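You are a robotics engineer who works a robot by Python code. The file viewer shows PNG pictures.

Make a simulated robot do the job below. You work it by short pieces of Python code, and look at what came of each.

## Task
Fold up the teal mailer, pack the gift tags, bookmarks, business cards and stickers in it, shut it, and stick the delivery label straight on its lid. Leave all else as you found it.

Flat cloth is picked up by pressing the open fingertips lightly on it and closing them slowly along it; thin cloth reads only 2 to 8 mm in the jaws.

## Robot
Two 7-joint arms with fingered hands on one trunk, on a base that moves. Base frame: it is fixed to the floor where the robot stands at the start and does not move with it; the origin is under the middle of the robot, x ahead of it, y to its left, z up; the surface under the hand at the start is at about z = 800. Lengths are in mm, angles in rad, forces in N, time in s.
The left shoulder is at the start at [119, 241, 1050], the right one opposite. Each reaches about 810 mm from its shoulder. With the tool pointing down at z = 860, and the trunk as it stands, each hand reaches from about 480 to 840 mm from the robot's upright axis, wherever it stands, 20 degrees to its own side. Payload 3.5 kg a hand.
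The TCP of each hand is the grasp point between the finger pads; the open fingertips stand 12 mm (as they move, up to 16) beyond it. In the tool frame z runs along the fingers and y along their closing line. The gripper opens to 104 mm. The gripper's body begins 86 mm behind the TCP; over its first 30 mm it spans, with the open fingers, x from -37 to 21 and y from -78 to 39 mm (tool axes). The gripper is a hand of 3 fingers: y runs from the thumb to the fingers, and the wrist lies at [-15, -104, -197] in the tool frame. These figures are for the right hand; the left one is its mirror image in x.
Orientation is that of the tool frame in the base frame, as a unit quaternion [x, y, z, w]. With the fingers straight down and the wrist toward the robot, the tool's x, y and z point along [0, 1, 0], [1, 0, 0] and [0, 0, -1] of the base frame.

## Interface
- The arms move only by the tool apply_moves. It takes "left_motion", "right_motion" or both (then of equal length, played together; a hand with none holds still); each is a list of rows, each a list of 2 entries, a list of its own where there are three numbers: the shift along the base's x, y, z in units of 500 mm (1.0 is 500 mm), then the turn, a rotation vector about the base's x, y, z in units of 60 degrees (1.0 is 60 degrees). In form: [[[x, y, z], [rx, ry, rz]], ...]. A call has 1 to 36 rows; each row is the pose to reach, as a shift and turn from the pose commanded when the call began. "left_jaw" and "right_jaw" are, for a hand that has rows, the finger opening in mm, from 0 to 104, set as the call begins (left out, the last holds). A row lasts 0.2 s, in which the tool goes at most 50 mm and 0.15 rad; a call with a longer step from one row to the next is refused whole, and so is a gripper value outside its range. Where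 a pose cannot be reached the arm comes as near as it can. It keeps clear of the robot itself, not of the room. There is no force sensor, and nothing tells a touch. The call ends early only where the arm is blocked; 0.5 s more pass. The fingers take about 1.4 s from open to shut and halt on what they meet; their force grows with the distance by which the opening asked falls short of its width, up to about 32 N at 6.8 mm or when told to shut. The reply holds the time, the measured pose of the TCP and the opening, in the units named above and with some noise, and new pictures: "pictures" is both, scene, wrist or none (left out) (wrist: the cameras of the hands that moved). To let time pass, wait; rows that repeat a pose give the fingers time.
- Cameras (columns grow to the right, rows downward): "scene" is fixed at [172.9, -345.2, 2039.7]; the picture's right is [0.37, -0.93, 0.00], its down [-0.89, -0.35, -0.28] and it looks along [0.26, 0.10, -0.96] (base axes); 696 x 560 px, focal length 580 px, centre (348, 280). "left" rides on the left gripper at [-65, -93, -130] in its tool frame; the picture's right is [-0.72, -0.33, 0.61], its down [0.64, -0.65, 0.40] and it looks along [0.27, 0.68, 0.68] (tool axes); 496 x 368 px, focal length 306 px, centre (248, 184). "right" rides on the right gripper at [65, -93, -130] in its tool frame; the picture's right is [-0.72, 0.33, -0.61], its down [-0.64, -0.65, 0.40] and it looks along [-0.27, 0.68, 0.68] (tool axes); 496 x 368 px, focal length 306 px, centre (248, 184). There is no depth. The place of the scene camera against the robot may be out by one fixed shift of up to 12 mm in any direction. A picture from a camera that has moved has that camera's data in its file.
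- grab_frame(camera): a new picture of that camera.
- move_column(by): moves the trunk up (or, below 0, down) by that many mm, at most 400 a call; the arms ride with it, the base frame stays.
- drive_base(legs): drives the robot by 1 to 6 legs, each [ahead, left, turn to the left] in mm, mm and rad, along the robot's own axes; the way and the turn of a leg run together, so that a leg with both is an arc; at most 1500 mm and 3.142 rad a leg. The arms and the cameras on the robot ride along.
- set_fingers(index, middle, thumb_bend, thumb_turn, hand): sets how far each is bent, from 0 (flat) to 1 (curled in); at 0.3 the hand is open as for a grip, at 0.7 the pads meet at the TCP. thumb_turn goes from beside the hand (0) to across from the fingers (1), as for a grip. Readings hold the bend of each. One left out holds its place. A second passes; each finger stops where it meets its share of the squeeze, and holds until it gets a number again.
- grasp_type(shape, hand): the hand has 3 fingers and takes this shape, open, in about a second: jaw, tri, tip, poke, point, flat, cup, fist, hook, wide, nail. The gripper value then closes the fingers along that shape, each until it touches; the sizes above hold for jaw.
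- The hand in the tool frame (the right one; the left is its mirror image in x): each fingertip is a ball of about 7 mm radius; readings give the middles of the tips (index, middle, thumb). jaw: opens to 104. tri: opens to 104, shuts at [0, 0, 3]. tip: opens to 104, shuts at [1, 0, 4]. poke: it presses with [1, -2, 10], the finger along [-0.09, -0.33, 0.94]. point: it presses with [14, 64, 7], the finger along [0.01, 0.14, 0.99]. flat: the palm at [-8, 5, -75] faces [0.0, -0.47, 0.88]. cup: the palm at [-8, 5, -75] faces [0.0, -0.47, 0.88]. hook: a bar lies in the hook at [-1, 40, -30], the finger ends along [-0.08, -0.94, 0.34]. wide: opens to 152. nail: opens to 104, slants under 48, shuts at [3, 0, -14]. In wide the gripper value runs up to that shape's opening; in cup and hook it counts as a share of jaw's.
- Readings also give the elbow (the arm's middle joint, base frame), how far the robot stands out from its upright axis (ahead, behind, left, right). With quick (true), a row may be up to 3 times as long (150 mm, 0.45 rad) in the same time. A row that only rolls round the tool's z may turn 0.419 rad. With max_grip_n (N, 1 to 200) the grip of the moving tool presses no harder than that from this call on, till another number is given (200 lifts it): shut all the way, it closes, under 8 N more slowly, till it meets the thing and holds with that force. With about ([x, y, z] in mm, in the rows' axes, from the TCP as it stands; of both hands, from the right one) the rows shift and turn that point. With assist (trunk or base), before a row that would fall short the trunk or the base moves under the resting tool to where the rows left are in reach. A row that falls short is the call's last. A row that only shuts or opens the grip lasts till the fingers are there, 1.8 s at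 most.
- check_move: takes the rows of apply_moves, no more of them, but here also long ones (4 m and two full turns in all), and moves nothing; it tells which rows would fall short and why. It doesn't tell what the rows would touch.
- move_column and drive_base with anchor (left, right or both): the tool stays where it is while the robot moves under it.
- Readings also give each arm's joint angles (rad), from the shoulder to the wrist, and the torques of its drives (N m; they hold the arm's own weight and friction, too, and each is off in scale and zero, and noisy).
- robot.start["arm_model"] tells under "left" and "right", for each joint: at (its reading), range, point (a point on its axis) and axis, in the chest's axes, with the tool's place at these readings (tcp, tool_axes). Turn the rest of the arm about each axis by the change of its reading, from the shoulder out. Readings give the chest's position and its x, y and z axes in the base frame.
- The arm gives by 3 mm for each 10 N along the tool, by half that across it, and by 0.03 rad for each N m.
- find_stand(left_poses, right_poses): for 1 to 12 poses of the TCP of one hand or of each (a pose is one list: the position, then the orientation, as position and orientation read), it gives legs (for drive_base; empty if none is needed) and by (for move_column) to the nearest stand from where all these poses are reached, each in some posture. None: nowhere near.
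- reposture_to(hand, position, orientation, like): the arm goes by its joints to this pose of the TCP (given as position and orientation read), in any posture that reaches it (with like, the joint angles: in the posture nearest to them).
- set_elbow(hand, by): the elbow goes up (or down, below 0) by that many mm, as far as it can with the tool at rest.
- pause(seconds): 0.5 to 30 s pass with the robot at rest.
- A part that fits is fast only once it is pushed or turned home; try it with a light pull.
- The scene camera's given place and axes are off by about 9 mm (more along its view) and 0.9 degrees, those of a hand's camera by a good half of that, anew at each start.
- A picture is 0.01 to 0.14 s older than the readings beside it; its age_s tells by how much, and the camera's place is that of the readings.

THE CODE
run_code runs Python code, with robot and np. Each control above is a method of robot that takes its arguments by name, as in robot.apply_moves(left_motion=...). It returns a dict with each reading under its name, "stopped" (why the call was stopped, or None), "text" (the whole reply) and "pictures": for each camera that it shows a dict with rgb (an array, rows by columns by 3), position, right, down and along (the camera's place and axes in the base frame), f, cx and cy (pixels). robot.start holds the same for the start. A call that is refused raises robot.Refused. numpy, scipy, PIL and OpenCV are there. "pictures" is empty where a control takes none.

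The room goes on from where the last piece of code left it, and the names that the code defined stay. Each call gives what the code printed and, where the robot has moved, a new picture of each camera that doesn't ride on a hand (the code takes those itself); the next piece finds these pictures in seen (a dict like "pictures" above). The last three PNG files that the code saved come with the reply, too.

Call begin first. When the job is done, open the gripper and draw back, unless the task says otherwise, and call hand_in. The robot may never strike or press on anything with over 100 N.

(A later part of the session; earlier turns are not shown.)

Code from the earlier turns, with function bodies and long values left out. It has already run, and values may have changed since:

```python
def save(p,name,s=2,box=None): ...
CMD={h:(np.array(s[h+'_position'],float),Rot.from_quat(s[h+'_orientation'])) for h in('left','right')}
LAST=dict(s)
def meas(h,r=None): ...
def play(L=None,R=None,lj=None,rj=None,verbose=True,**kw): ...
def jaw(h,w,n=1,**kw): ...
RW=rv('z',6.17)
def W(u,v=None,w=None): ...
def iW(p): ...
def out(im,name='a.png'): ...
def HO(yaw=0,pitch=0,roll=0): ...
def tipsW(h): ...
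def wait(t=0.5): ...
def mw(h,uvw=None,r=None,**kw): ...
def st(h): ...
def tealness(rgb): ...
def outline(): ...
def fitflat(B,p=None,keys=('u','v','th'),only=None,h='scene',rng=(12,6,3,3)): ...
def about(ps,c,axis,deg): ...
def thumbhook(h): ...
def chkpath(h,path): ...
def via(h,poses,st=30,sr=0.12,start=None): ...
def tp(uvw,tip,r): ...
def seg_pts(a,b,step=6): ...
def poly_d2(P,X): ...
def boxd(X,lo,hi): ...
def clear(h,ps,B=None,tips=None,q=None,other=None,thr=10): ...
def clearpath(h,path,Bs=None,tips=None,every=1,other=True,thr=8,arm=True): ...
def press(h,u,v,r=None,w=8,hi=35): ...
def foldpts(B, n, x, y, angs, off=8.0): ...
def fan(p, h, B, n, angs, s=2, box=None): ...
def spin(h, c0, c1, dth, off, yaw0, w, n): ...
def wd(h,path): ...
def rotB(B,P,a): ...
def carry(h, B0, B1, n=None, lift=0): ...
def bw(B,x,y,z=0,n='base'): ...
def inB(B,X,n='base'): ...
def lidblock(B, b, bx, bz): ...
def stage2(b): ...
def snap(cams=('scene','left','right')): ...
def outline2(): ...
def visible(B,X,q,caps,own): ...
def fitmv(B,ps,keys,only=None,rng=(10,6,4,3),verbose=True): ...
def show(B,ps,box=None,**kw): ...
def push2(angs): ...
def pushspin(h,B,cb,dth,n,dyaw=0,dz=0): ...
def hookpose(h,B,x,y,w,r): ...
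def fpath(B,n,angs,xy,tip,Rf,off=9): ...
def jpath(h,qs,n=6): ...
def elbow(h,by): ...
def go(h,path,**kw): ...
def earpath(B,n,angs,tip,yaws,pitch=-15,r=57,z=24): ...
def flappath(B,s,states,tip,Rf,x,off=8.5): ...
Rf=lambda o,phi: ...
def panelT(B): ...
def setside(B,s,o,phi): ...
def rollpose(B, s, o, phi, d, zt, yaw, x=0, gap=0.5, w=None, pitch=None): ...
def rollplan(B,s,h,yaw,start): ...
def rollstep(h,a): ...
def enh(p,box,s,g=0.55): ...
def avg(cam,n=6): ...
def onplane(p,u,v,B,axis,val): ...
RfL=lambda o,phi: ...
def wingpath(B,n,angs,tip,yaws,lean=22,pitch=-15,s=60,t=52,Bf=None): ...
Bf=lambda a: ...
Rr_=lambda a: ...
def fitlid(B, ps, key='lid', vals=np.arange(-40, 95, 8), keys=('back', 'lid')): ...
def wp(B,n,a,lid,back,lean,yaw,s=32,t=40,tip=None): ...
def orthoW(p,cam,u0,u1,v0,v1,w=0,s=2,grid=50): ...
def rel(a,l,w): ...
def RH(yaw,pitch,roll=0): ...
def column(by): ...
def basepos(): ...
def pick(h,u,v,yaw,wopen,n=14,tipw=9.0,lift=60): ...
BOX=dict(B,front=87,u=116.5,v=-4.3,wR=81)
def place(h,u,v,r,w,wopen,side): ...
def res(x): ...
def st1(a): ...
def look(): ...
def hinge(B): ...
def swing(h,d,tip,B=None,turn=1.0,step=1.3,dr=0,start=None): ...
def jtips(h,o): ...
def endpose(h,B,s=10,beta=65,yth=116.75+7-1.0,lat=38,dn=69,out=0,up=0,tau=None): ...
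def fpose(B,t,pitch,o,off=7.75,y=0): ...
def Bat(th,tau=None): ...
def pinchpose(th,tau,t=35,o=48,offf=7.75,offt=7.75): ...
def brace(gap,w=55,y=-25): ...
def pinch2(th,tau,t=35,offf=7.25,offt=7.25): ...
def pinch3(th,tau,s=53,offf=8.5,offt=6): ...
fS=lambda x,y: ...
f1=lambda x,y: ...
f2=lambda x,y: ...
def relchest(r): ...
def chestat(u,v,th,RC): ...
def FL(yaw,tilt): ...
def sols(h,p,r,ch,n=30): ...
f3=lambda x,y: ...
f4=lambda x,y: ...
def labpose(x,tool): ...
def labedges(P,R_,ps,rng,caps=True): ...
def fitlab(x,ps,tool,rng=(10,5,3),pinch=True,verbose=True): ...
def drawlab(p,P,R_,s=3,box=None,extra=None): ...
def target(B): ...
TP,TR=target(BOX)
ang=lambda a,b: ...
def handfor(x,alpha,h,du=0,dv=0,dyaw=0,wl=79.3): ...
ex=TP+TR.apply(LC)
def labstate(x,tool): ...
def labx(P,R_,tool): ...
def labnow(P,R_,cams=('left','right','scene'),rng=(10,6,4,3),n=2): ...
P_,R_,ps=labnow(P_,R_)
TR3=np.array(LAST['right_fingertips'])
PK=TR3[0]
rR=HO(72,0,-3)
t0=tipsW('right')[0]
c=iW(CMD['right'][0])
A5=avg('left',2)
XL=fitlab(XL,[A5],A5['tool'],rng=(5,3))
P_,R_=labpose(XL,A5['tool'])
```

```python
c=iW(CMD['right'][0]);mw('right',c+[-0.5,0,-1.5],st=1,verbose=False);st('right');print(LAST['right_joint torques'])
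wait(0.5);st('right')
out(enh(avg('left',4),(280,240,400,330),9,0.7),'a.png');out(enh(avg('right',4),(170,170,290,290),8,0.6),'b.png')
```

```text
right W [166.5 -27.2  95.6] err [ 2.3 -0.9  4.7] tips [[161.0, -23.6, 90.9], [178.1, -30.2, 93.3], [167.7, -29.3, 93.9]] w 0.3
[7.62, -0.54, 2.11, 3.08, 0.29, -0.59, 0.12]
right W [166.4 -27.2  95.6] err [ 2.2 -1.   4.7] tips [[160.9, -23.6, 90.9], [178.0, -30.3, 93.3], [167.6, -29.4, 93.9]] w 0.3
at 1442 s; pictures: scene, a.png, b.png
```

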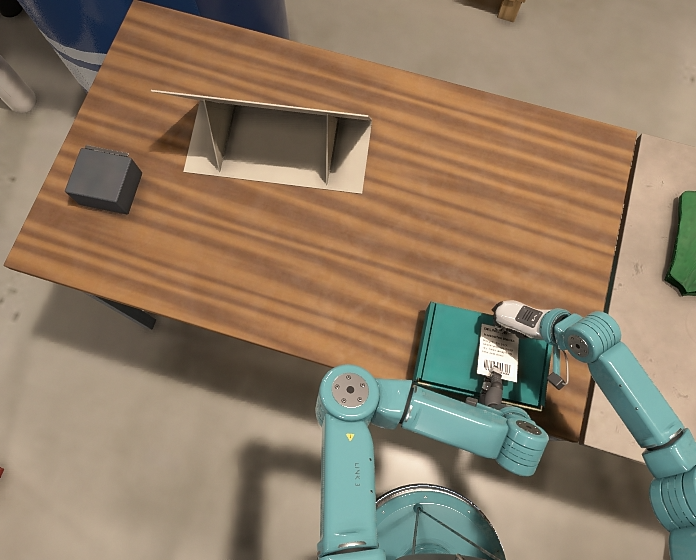

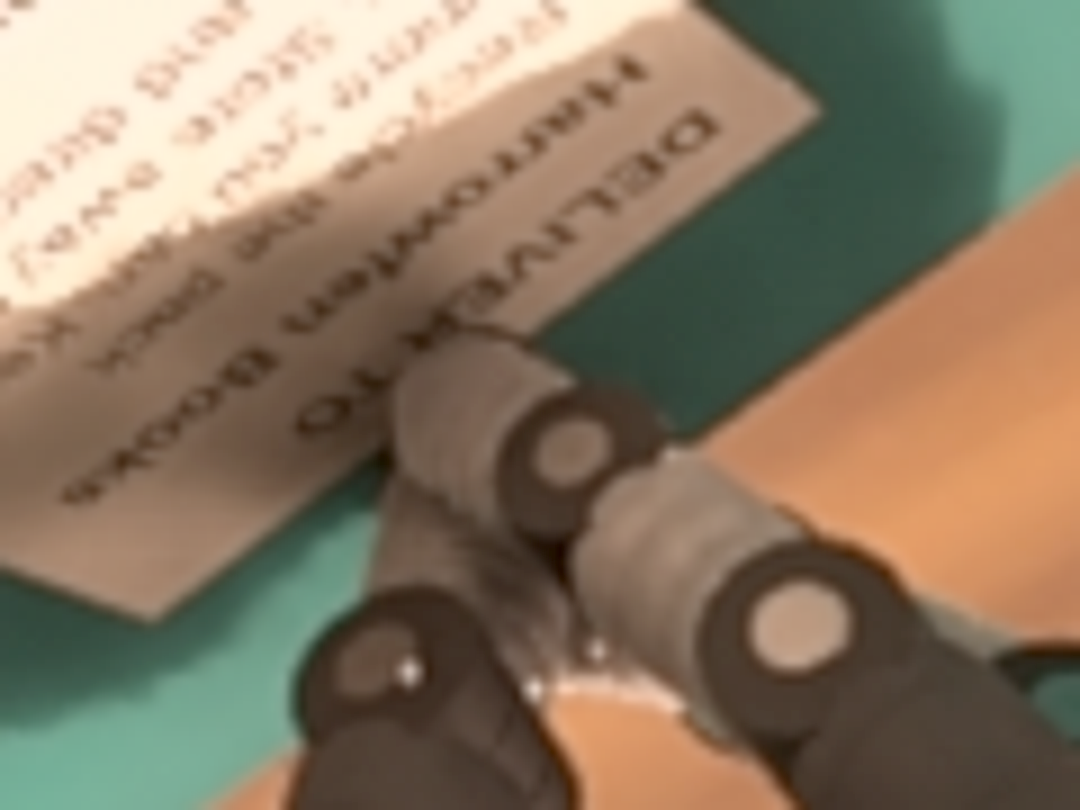

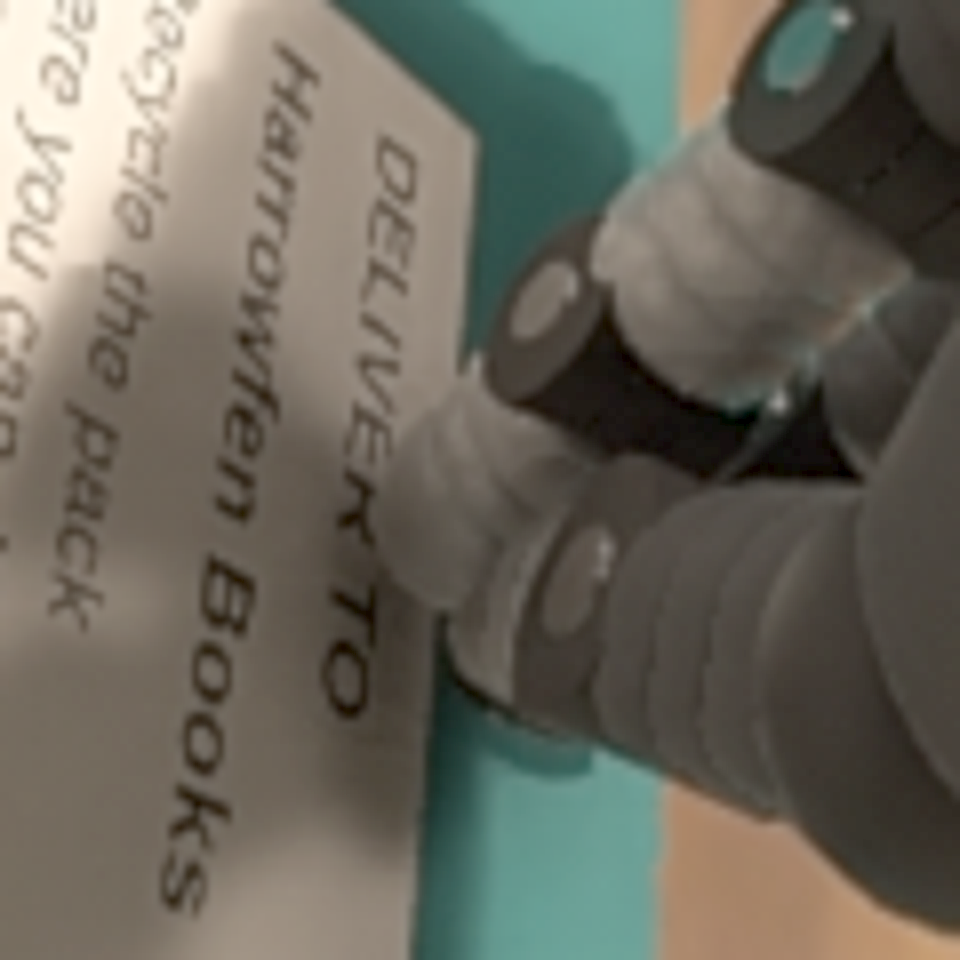

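```python
c=iW(CMD['right'][0]);mw('right',c+[1.2,0,1.2],st=1,verbose=False);st('right')
jaw('left',7);wait(0.4);st('left');st('right')
P_,R_,ps=labnow(P_,R_,cams=('left','scene'))
out(drawlab(ps[0],P_,R_,4.5,(180,130,420,330),extra=ex),'a.png');out(enh(avg('right',2),(0,0,330,330),3,0.7),'b.png')
```

```text
right W [166.8 -27.2  95.6] err [ 1.4 -0.9  3.5] tips [[161.3, -23.6, 90.9], [178.4, -30.2, 93.3], [168.0, -29.4, 93.9]] w 0.3
Traceback (most recent call last):
  File "code276", line 2, in <module>
    jaw('left',7);wait(0.4);st('left');st('right')
                  ~~~~^^^^^
  File "code26", line 5, in wait
    def wait(t=0.5): return upd(robot.pause(seconds=t))
                                ~~~~~~~~~~~^^^^^^^^^^^
Refused: 0.4 is not a number from 0.5 to 30
at 1443 s; pictures: scene
```

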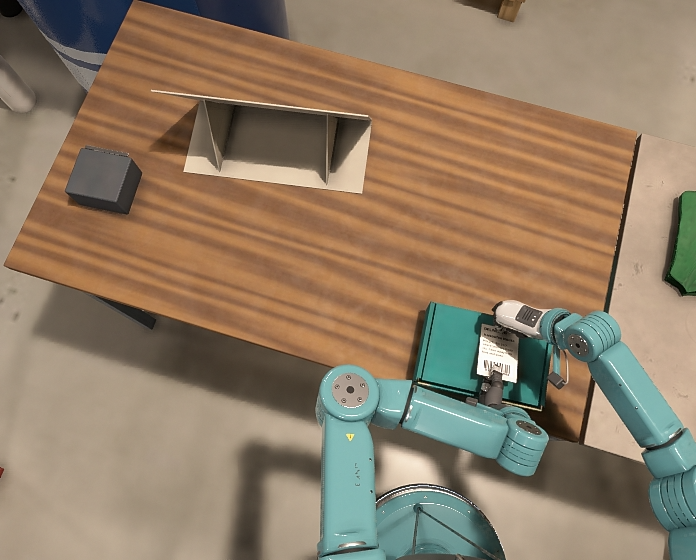

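```python
st('left');st('right')
P_,R_,ps=labnow(P_,R_,cams=('left','scene'))
out(drawlab(ps[0],P_,R_,4.5,(180,130,420,330),extra=ex),'a.png');out(enh(avg('right',2),(0,0,330,330),3,0.7),'b.png')
```

```text
left W [ 63.8 -22.9 117. ] err [-0.7  0.5 -0.6] tips [[62.5, -17.4, 106.6], [62.9, -32.7, 105.8], [70.3, -22.5, 124.1]] w 5.7
right W [166.7 -27.2  95.4] err [ 1.3 -0.9  3.3] tips [[161.2, -23.6, 90.7], [178.3, -30.2, 93.1], [167.9, -29.3, 93.7]] w 0.3
label [ 6.1 -1.6 50.5  7.1 -0.2 -2.5] n [47, 55] med 0.36
far edge mid [164.7 -22.   78.1] edge yaw 4.0 w of far corners [78.2 78.1] tilt 18.5 | want [164.3 -22.5]
  left tips [[-11.7, 5.3, -47.9], [3.6, 6.3, -48.3], [-6.1, -13.7, -46.4]] right [[1.3, -10.8, 50.1], [9.1, -18.3, 65.1], [7.6, -15.6, 55.1]]
at 1443 s; pictures: a.png, b.png
```

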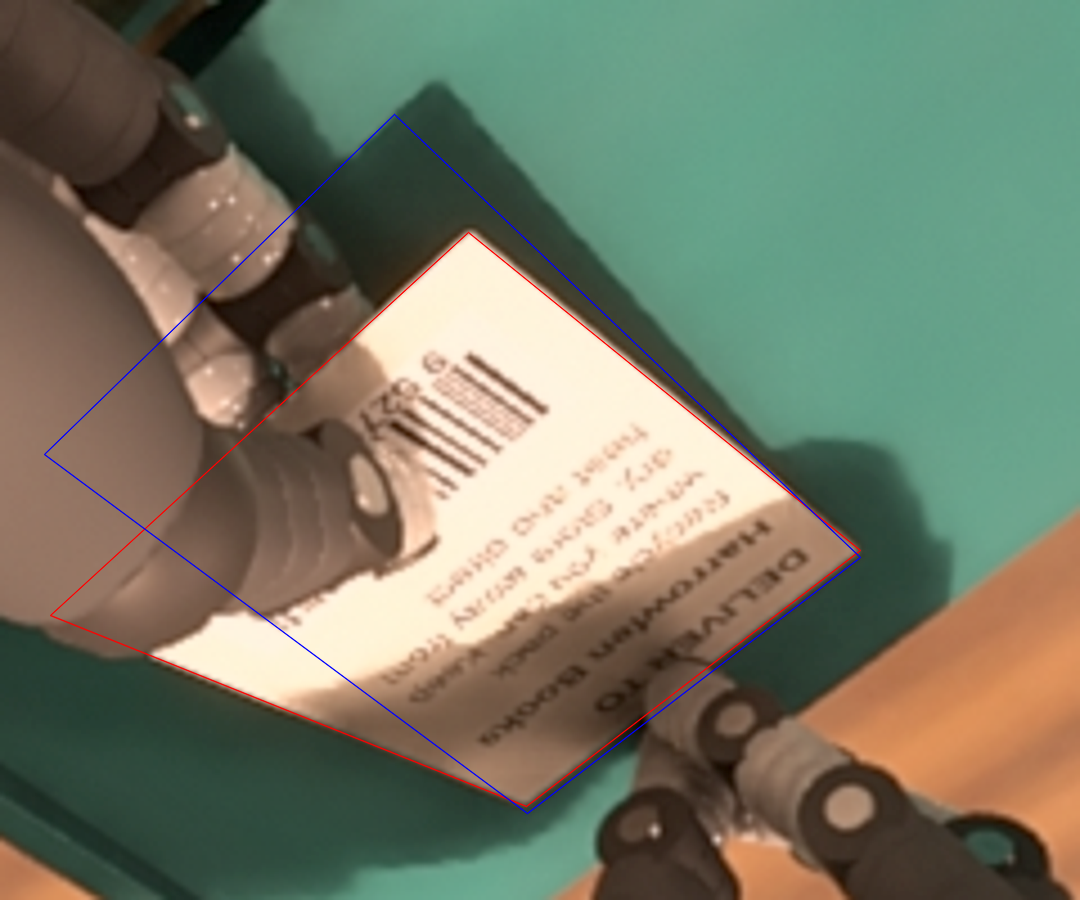

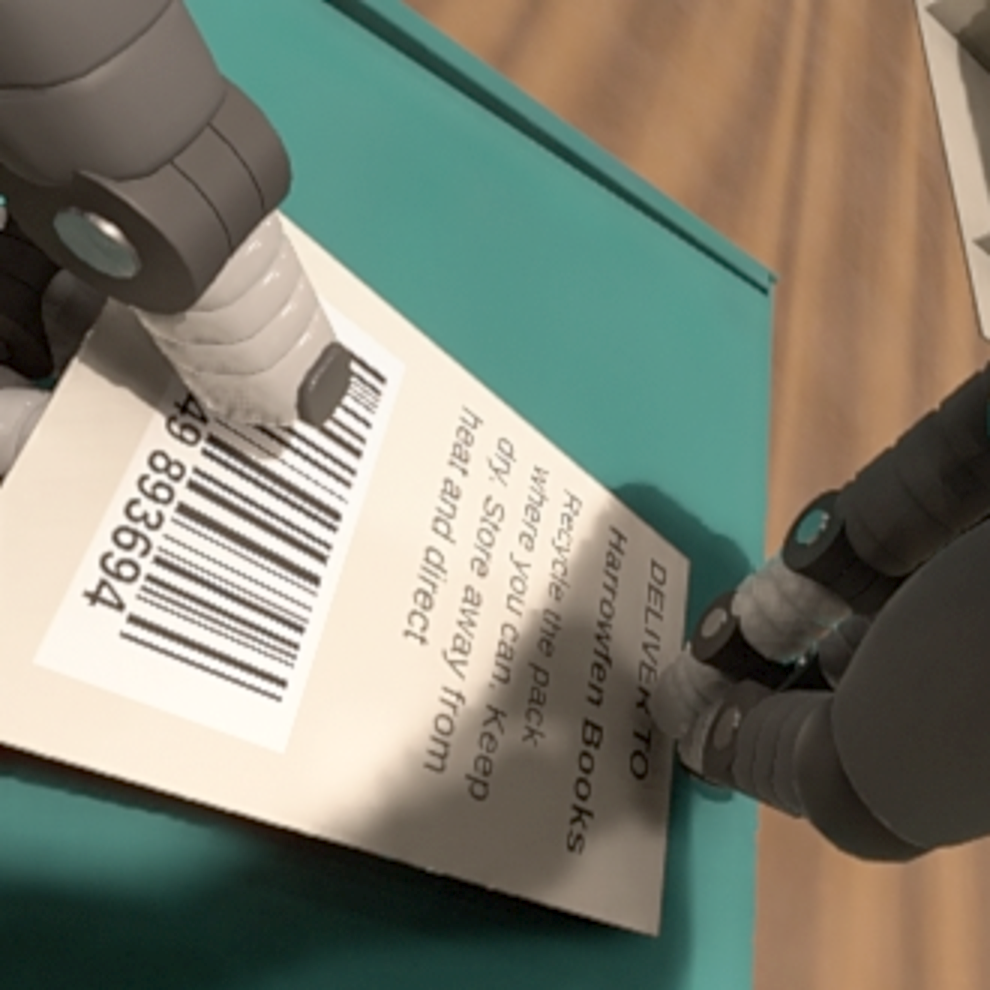

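```python
c=iW(CMD['left'][0]);mw('left',c+[-6,-0.4,0],st=1.5,verbose=False);st('left')
P_,R_,ps=labnow(P_,R_,cams=('left','scene'))
out(drawlab(ps[0],P_,R_,4.5,(180,130,420,330),extra=ex),'a.png')
```

```text
left W [ 58.7 -23.7 117.1] err [ 0.2  0.1 -0.5] tips [[57.4, -18.3, 106.7], [57.8, -33.6, 105.9], [65.2, -23.4, 124.2]] w 6.4
label [ 5.4 -4.3 54.8  7.9 -0.2 -2.3] n [46, 54] med 0.37
far edge mid [164.8 -21.9  79.6] edge yaw 3.98 w of far corners [79.8 79.5] tilt 17.7 | want [164.3 -22.5]
  left tips [[-11.1, 6.7, -52.5], [4.1, 7.6, -53.0], [-5.6, -12.3, -50.8]] right [[1.4, -9.3, 50.7], [9.2, -16.7, 65.7], [7.6, -14.1, 55.7]]
at 1445 s; pictures: scene, a.png
```

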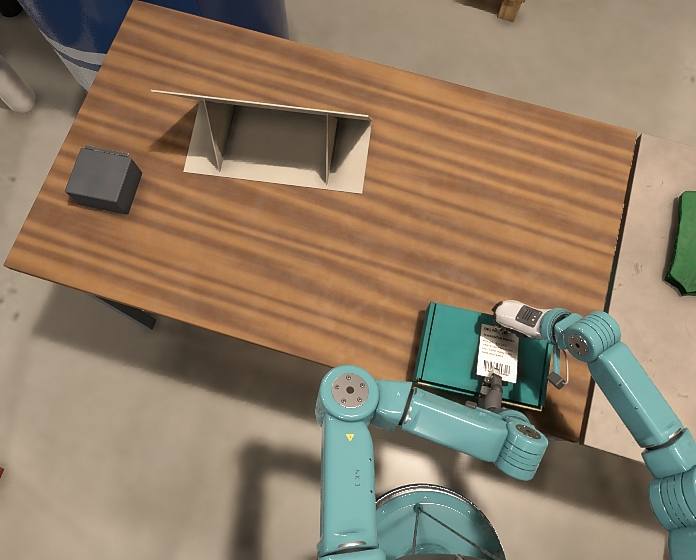

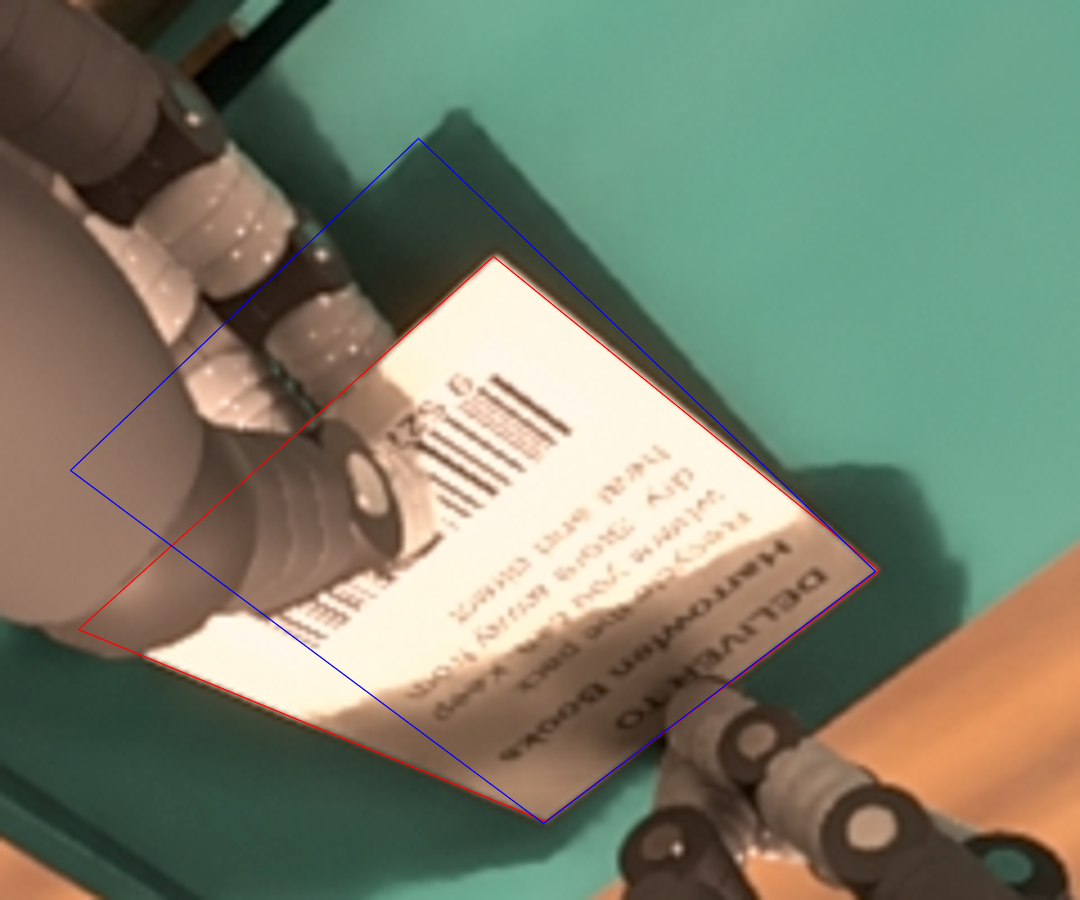

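```python
c=iW(CMD['left'][0]);go('left',via('left',[(W(c+[-8,-0.6,-2.5]),CMD['left'][1]),(W(c+[-24,-1.7,-2.5]),CMD['left'][1])],st=2));st('left');st('right')
wait(0.5)
P_,R_,ps=labnow(TP+RW.apply([-1,0,0]),TR,cams=('left','scene'))
out(drawlab(ps[0],P_,R_,3,(100,30,496,368),extra=ex),'a.png');out(enh(avg('right',2),(0,0,330,330),3,0.7),'b.png');out(drawlab(ps[1],TP,TR,6,(395,280,575,430)),'s.png')
```

```text
left [ 355.  -562.5  915.3] err [-0.9 -1.2  0.2] roterr [-0.  0. -0.] w 8.4
   q [1.314, 0.414, -1.618, 2.128, -2.438, 1.712, 1.723] elbow [-84.1 223.7 303. ]
left W [ 33.5 -26.7 115.3] err [-1.  -1.1  0.2] tips [[30.9, -20.5, 104.5], [32.8, -37.5, 103.5], [41.1, -25.8, 124.2]] w 8.4
right W [165.4 -26.4  93.6] err [-0.  -0.2  1.5] tips [[159.9, -22.8, 88.9], [177.0, -29.4, 91.3], [166.6, -28.6, 91.9]] w 0.3
label [ 6.   1.5 82.3 26.9 -0.4 -2. ] n [50, 56] med 0.18
far edge mid [164.8 -23.5  79.5] edge yaw 3.89 w of far corners [79.8 79.1] tilt -1.4 | want [164.3 -22.5]
  left tips [[-12.1, -28.1, -75.1], [5.0, -27.2, -74.4], [-6.3, -47.6, -64.8]] right [[-1.1, -9.5, 52.8], [6.6, -11.6, 69.4], [5.0, -12.4, 59.1]]
at 1448 s; pictures: scene, a.png, b.png, s.png
```

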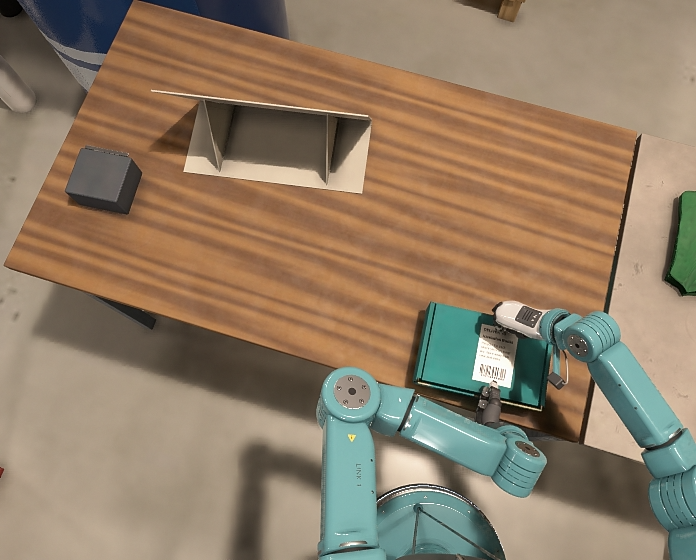

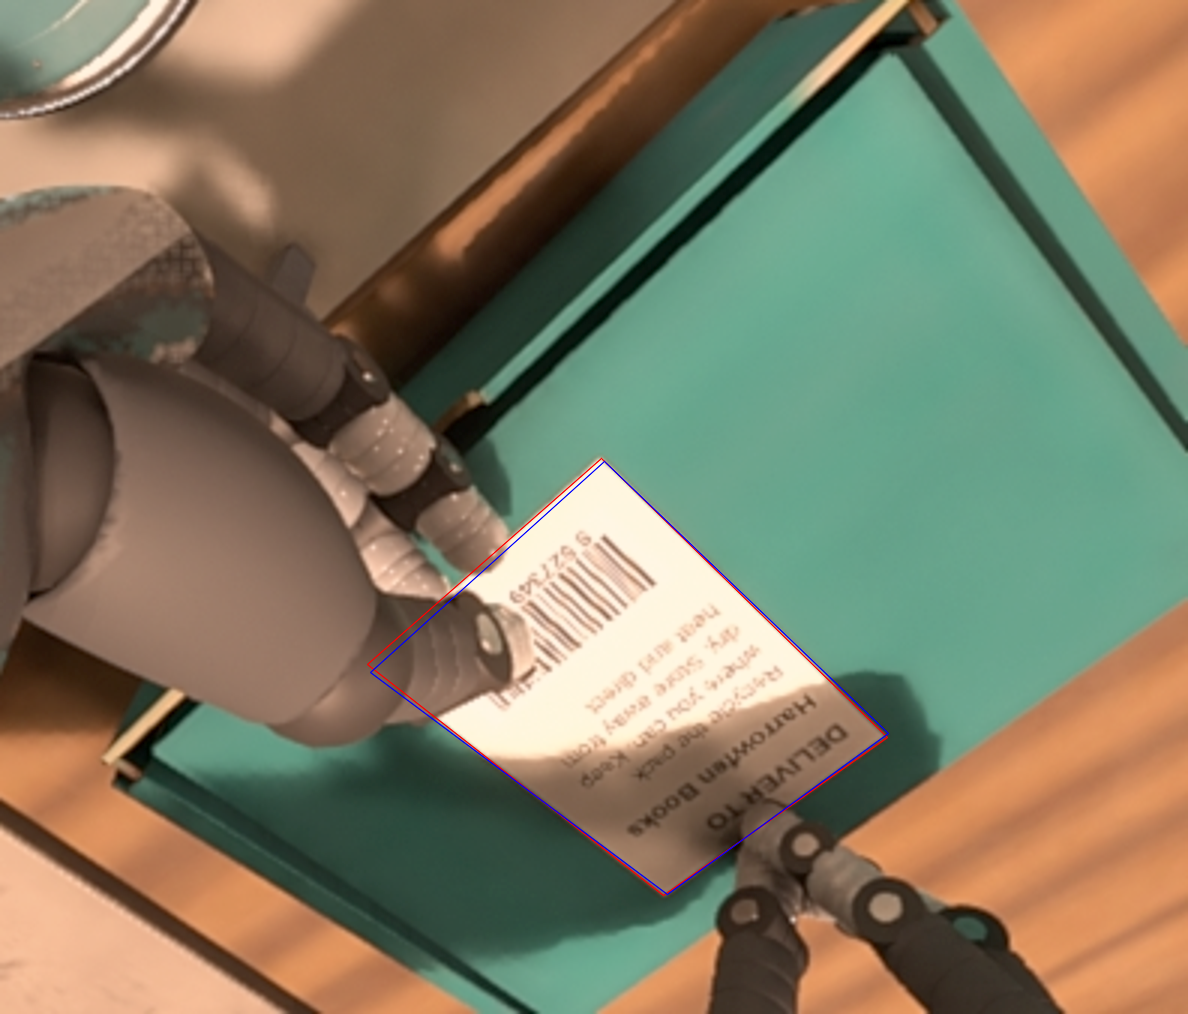

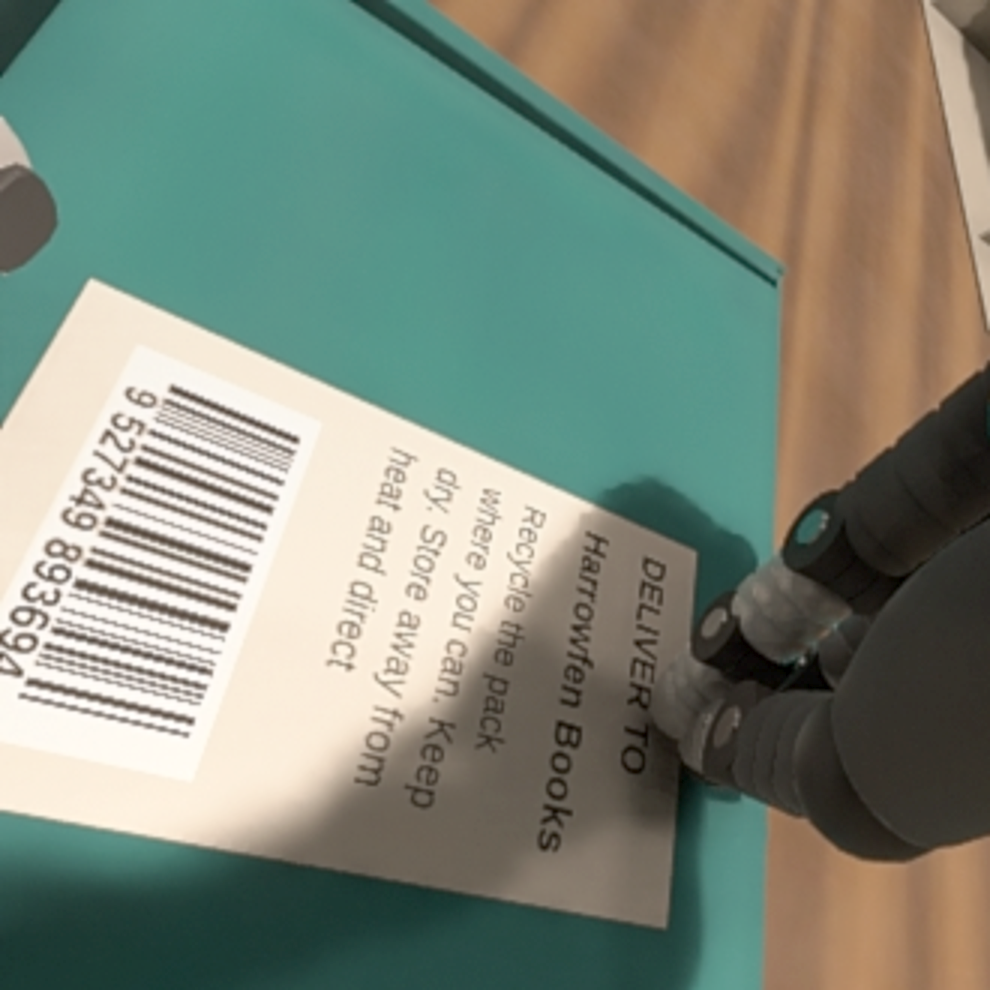

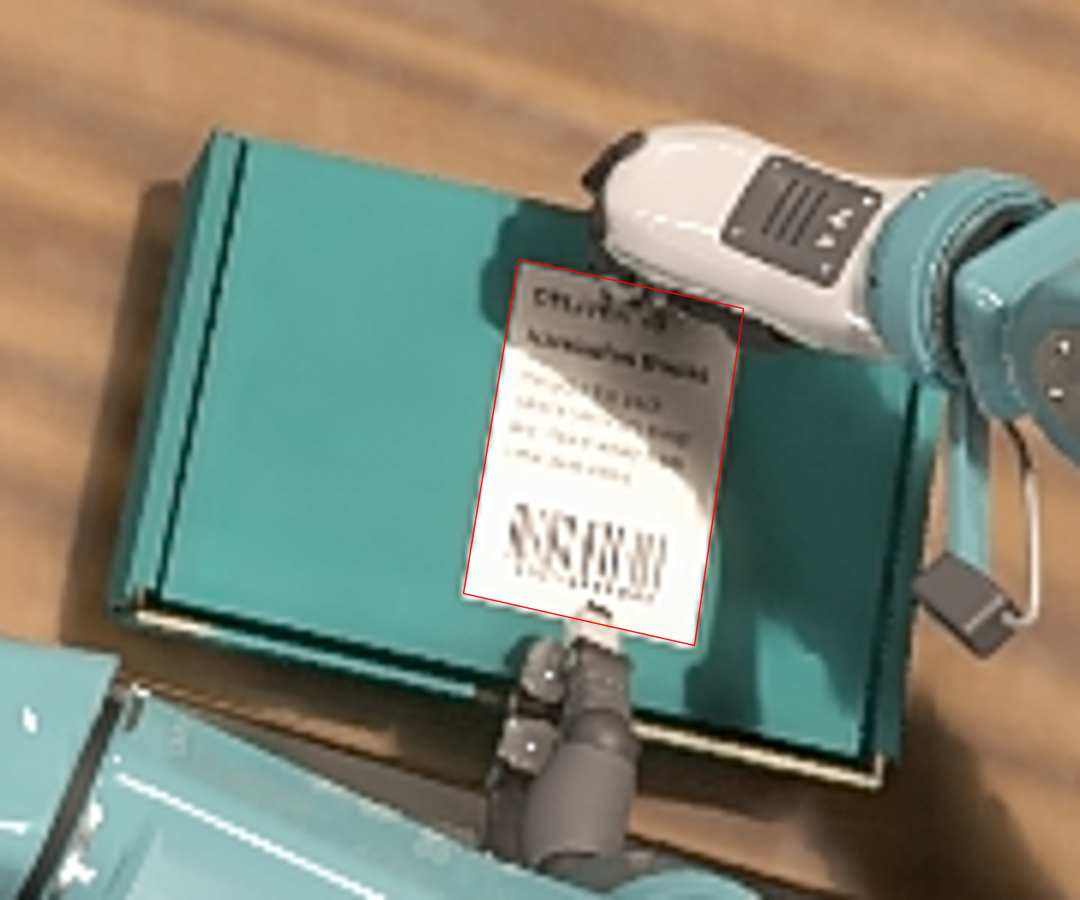

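```python
c=iW(CMD['left'][0]);go('left',via('left',[(W(c+[0,0,30]),CMD['left'][1]),(W(30,40,190),CMD['left'][1])],st=12))
c=iW(CMD['right'][0]);mw('right',c+[0,0,-5],st=1.3,verbose=False);wait(1);st('right');mw('right',c+[0,0,18],st=4,verbose=False)
rP=HO(60,-3,0)
def presslab(x,z,depth=6,hold=1.0):
    X=iW(TP+TR.apply([x,0,z]));X[0]-=1;wl=79.5-1.5*(165-X[0])/60;X[2]=wl+28
    T=np.array(LAST['right_fingertips']).mean(0)
    go('right',via('right',[tp(X,T,rP)],st=15))
    X[2]=wl+13;go('right',via('right',[tp(X,T,rP)],st=5))
    X[2]=wl+9.5-depth;play(R=via('right',[tp(X,T,rP)],st=1.5),verbose=False);wait(hold);st('right')
    X[2]=wl+25;play(R=via('right',[tp(X,T,rP)],st=4),verbose=False)
presslab(0,0,7)
P_,R_,ps=labnow(P_,R_,cams=('left','scene'))
out(drawlab(ps[0],P_,R_,2.5,extra=ex),'a.png');out(drawlab(ps[1],TP,TR,6,(395,280,575,430)),'s.png')
```

```text
left [ 341.6 -494.6  991.2] err [-2.7  2.   1.2] roterr [-0.2  0.  -0.1] w 8.4
   q [1.44, 0.66, -1.47, 2.36, -2.231, 1.77, 1.649] elbow [-103.   294.8  348.5]
right W [166.1 -26.3  92.2] err [ 0.7 -0.1  5.1] tips [[159.0, -24.4, 89.1], [177.7, -29.3, 89.9], [167.3, -28.5, 90.5]] w 0.3
right [ 423.8 -554.7  908.8] err [-1.8 -0.4  0.5] roterr [-0.2 -0.   0.2] w 0.3
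   q [1.222, 0.169, -1.264, 1.424, 0.998, -1.009, 0.119] elbow [ -74.6 -373.6  278.3]
right [ 426.7 -553.7  892.3] err [ 1.1  0.6 -1. ] roterr [-0.2 -0.   0.2] w 0.3
   q [1.199, 0.164, -1.272, 1.395, 0.986, -0.977, 0.098] elbow [ -79.9 -373.8  269.9]
right W [105.5 -25.7  89.2] err [0.8 0.4 6.4] tips [[99.6, -21.5, 86.3], [116.4, -29.8, 87.3], [107.0, -26.8, 88.1]] w 0.3
label [ 77.   66.8 116.4  27.4  -1.   -2.2] n [34, 58] med 0.34
far edge mid [164.8 -22.4  80.3] edge yaw 4.39 w of far corners [80.5 80.1] tilt -2.0 | want [164.3 -22.5]
  left tips [[-81.3, -104.7, -73.1], [-64.2, -103.7, -72.6], [-75.4, -124.0, -62.8]] right [[-4.9, -24.4, -7.9], [5.3, -24.8, 8.4], [1.6, -26.0, -0.7]]
at 1461 s; pictures: scene, a.png, s.png
```

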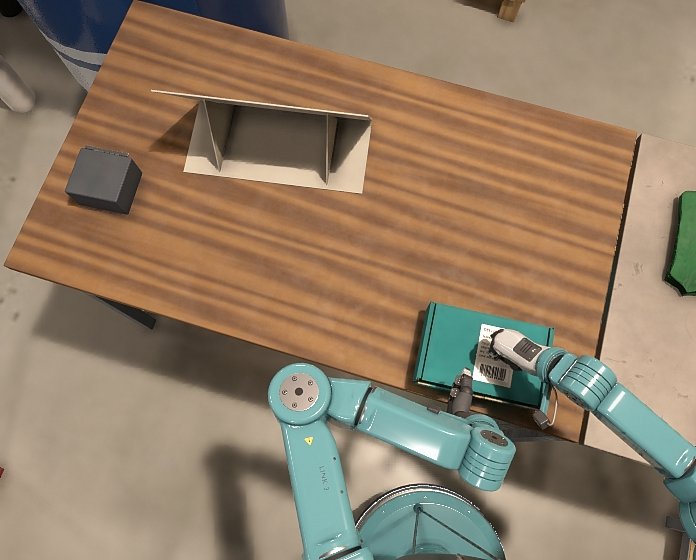

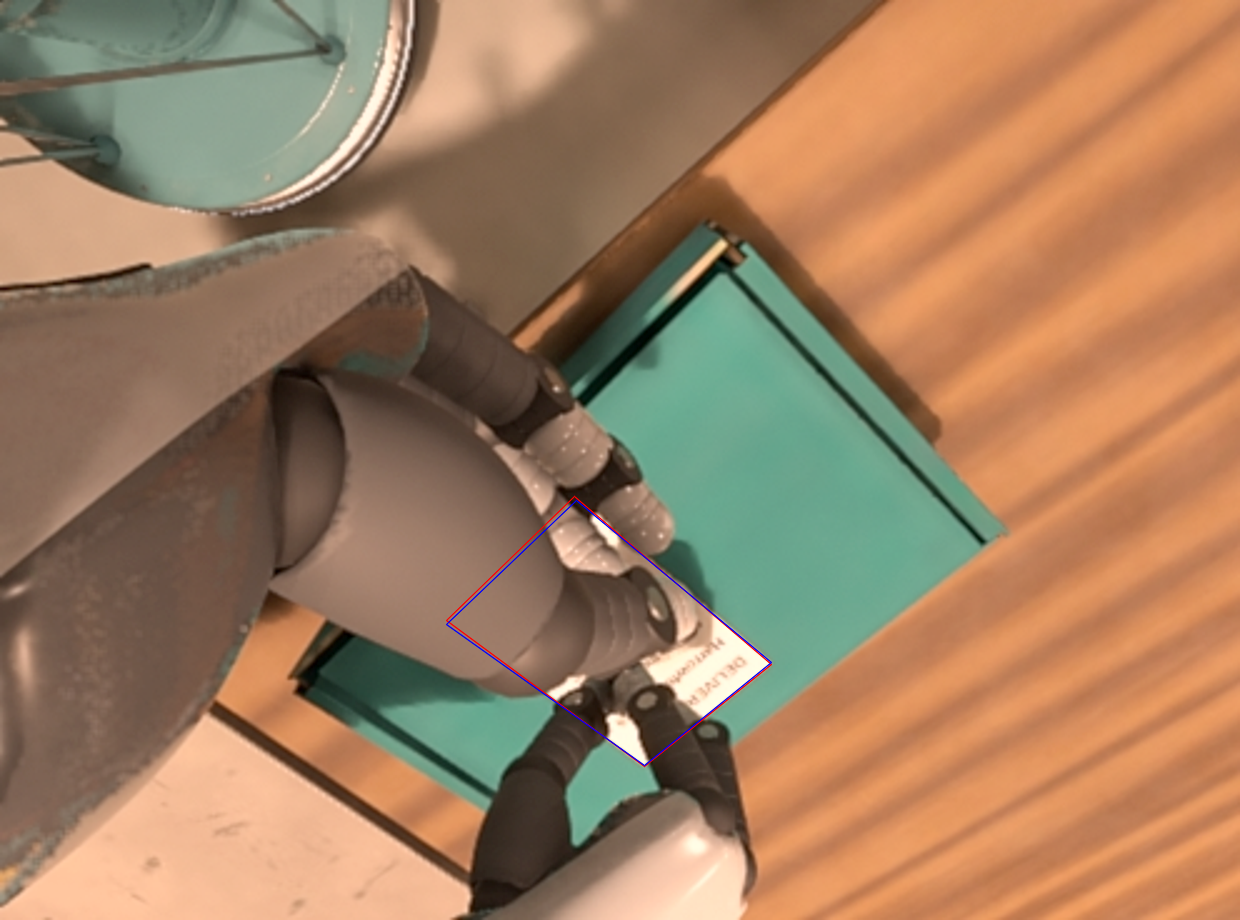

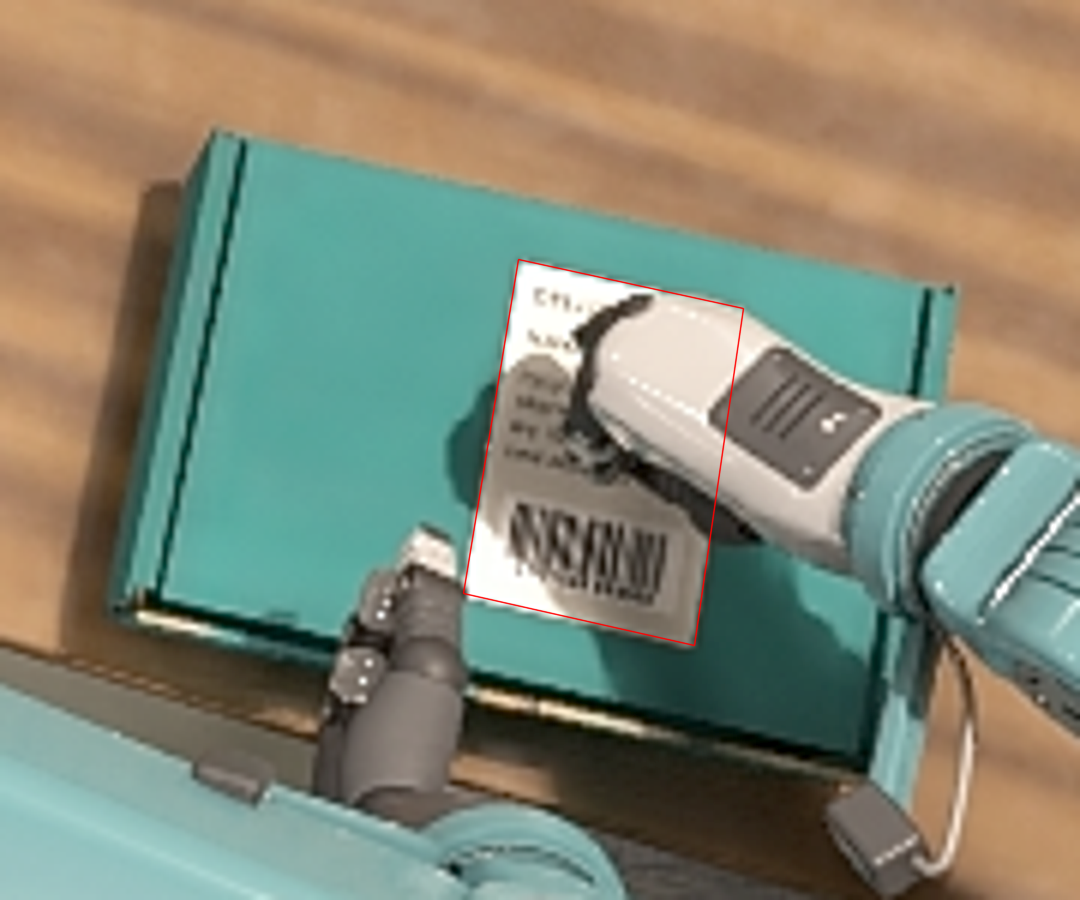

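```python
print(st('left')); print(st('right'))
print(BOX); print(TP,TR)
p=robot.grab_frame(camera='scene')['pictures']['scene']
from PIL import Image
Image.fromarray(p['rgb']).resize((1392,1120)).save('s.png')
```

```text
left W [ 27.4  41.7 191.7] err [-2.6  1.7  1.7] tips [[24.9, 47.8, 180.9], [26.7, 30.8, 179.9], [35.0, 42.5, 200.6]] w 8.4
None
right W [104.4 -27.6 105.4] err [-0.2 -1.5  0.1] tips [[98.4, -22.7, 102.4], [115.4, -31.6, 103.4], [106.0, -28.7, 104.3]] w 0.3
None
{'u': 108, 'v': -7.2, 'th': 184.2, 'w': 1.5, 'rx': 0, 'ry': 0, 'oL': 90, 'sL': 7.180150225450906, 'iL': 20.839580990563334, 'tuck': 86, 'back': 93, 'lid': 88.5, 'front': 87.3, 'eFR': 90, 'eBR': 90, 'eBL': 90, 'eFL': 90, 'pL': 180, 'oR': 90, 'pR': 180, 'wR': 90, 'wL': 90}
[ 429.  -554.6  879. ] Rotation.from_matrix(array([[ 0.2,  0. ,  1. ],
                            [-1. ,  0. ,  0.2],
                            [ 0. , -1. ,  0. ]]))
at 1461 s; pictures: s.png
```

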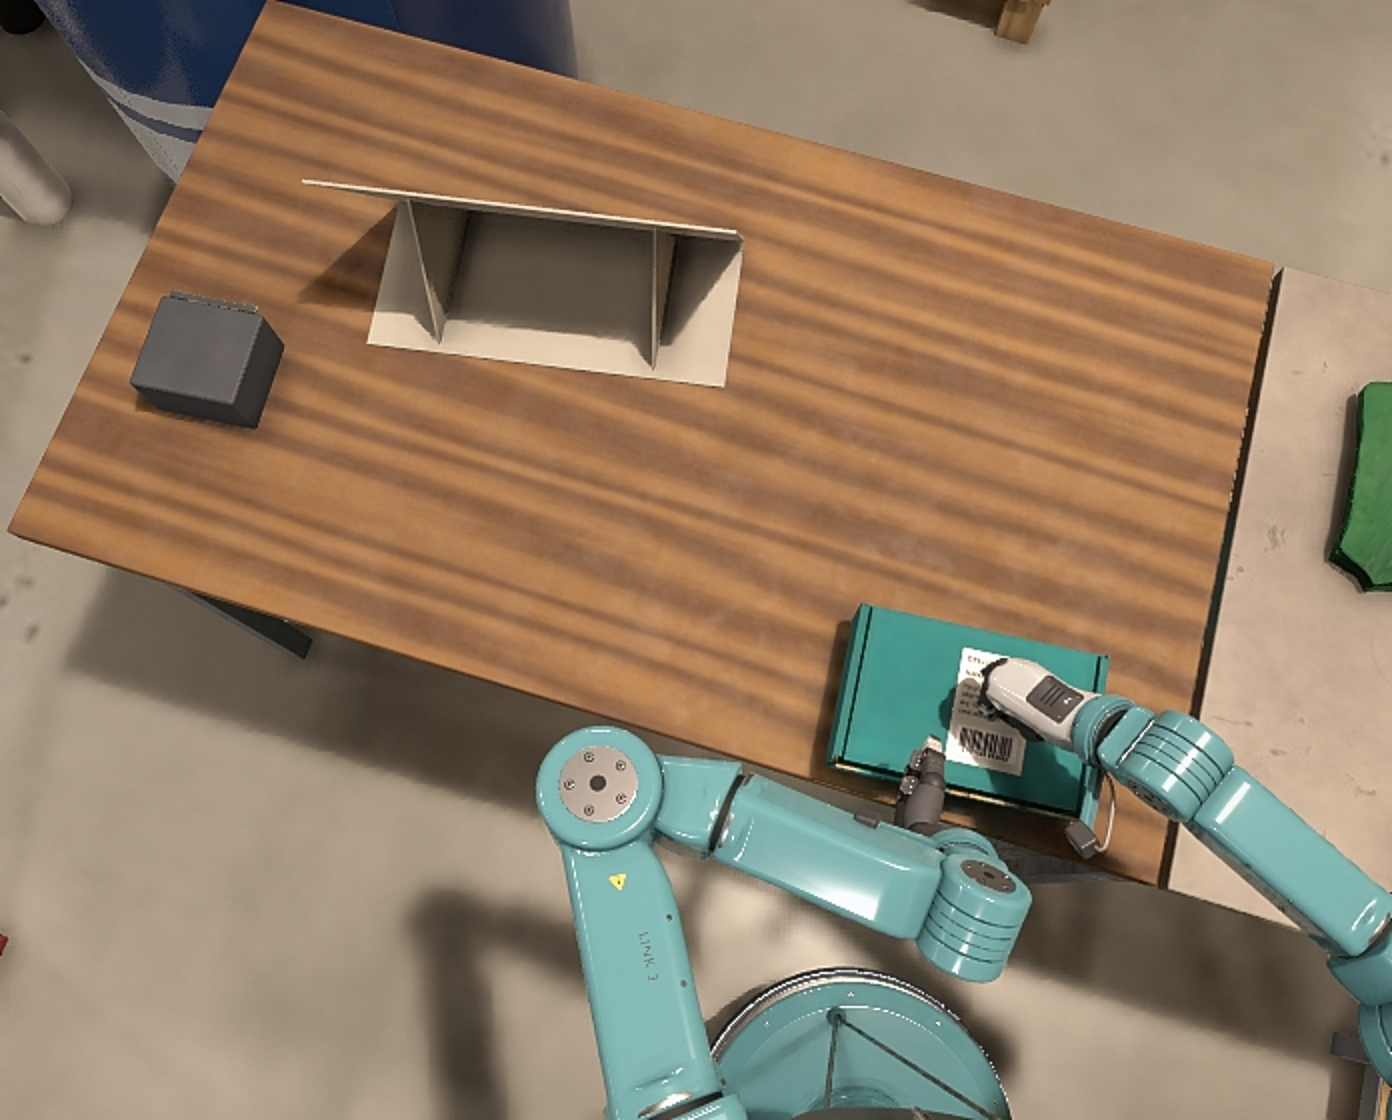

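```python
r0=CMD['left'][1]
path=via('left',[(W(40,120,240),r0),(W(70,230,260),r0)],st=25)
print(wd('left',path))
go('left',path); st('left')
presslab(0,-40)
ps=[avg('scene',2),avg('right',2)]
out(drawlab(ps[0],TP,TR,6,(395,280,575,430)),'a.png'); out(drawlab(ps[1],TP,TR,2),'b.png')
```

```text
(261, 298)
left [ 363.3 -302.5 1061.5] err [-0.4  0.9  1.5] roterr [-0.1 -0.1 -0. ] w 8.4
   q [1.529, 1.295, -1.262, 2.267, -1.936, 1.487, 0.997] elbow [-243.7  411.   399.1]
left W [ 69.7 230.9 261.5] err [-0.3  0.9  1.5] tips [[67.2, 237.0, 250.7], [69.0, 220.0, 249.7], [77.3, 231.8, 270.4]] w 8.4
right [ 387.4 -564.2  908.2] err [ 0.9 -2.1  1.1] roterr [-0.1 -0.2  0. ] w 0.3
   q [1.189, 0.236, -1.292, 1.621, 0.911, -1.051, 0.26] elbow [ -83.3 -392.8  269.6]
right [ 386.3 -562.1  892. ] err [-0.2 -0.  -0.1] roterr [-0.2  0.1  0. ] w 0.3
   q [1.162, 0.232, -1.304, 1.595, 0.894, -1.019, 0.246] elbow [ -87.3 -393.4  263.9]
right W [ 65.2 -29.   88.9] err [0.3 0.6 6.3] tips [[59.4, -25.2, 86.0], [76.1, -33.0, 86.9], [66.7, -30.0, 87.8]] w 0.3
at 1469 s; pictures: scene, a.png, b.png
```

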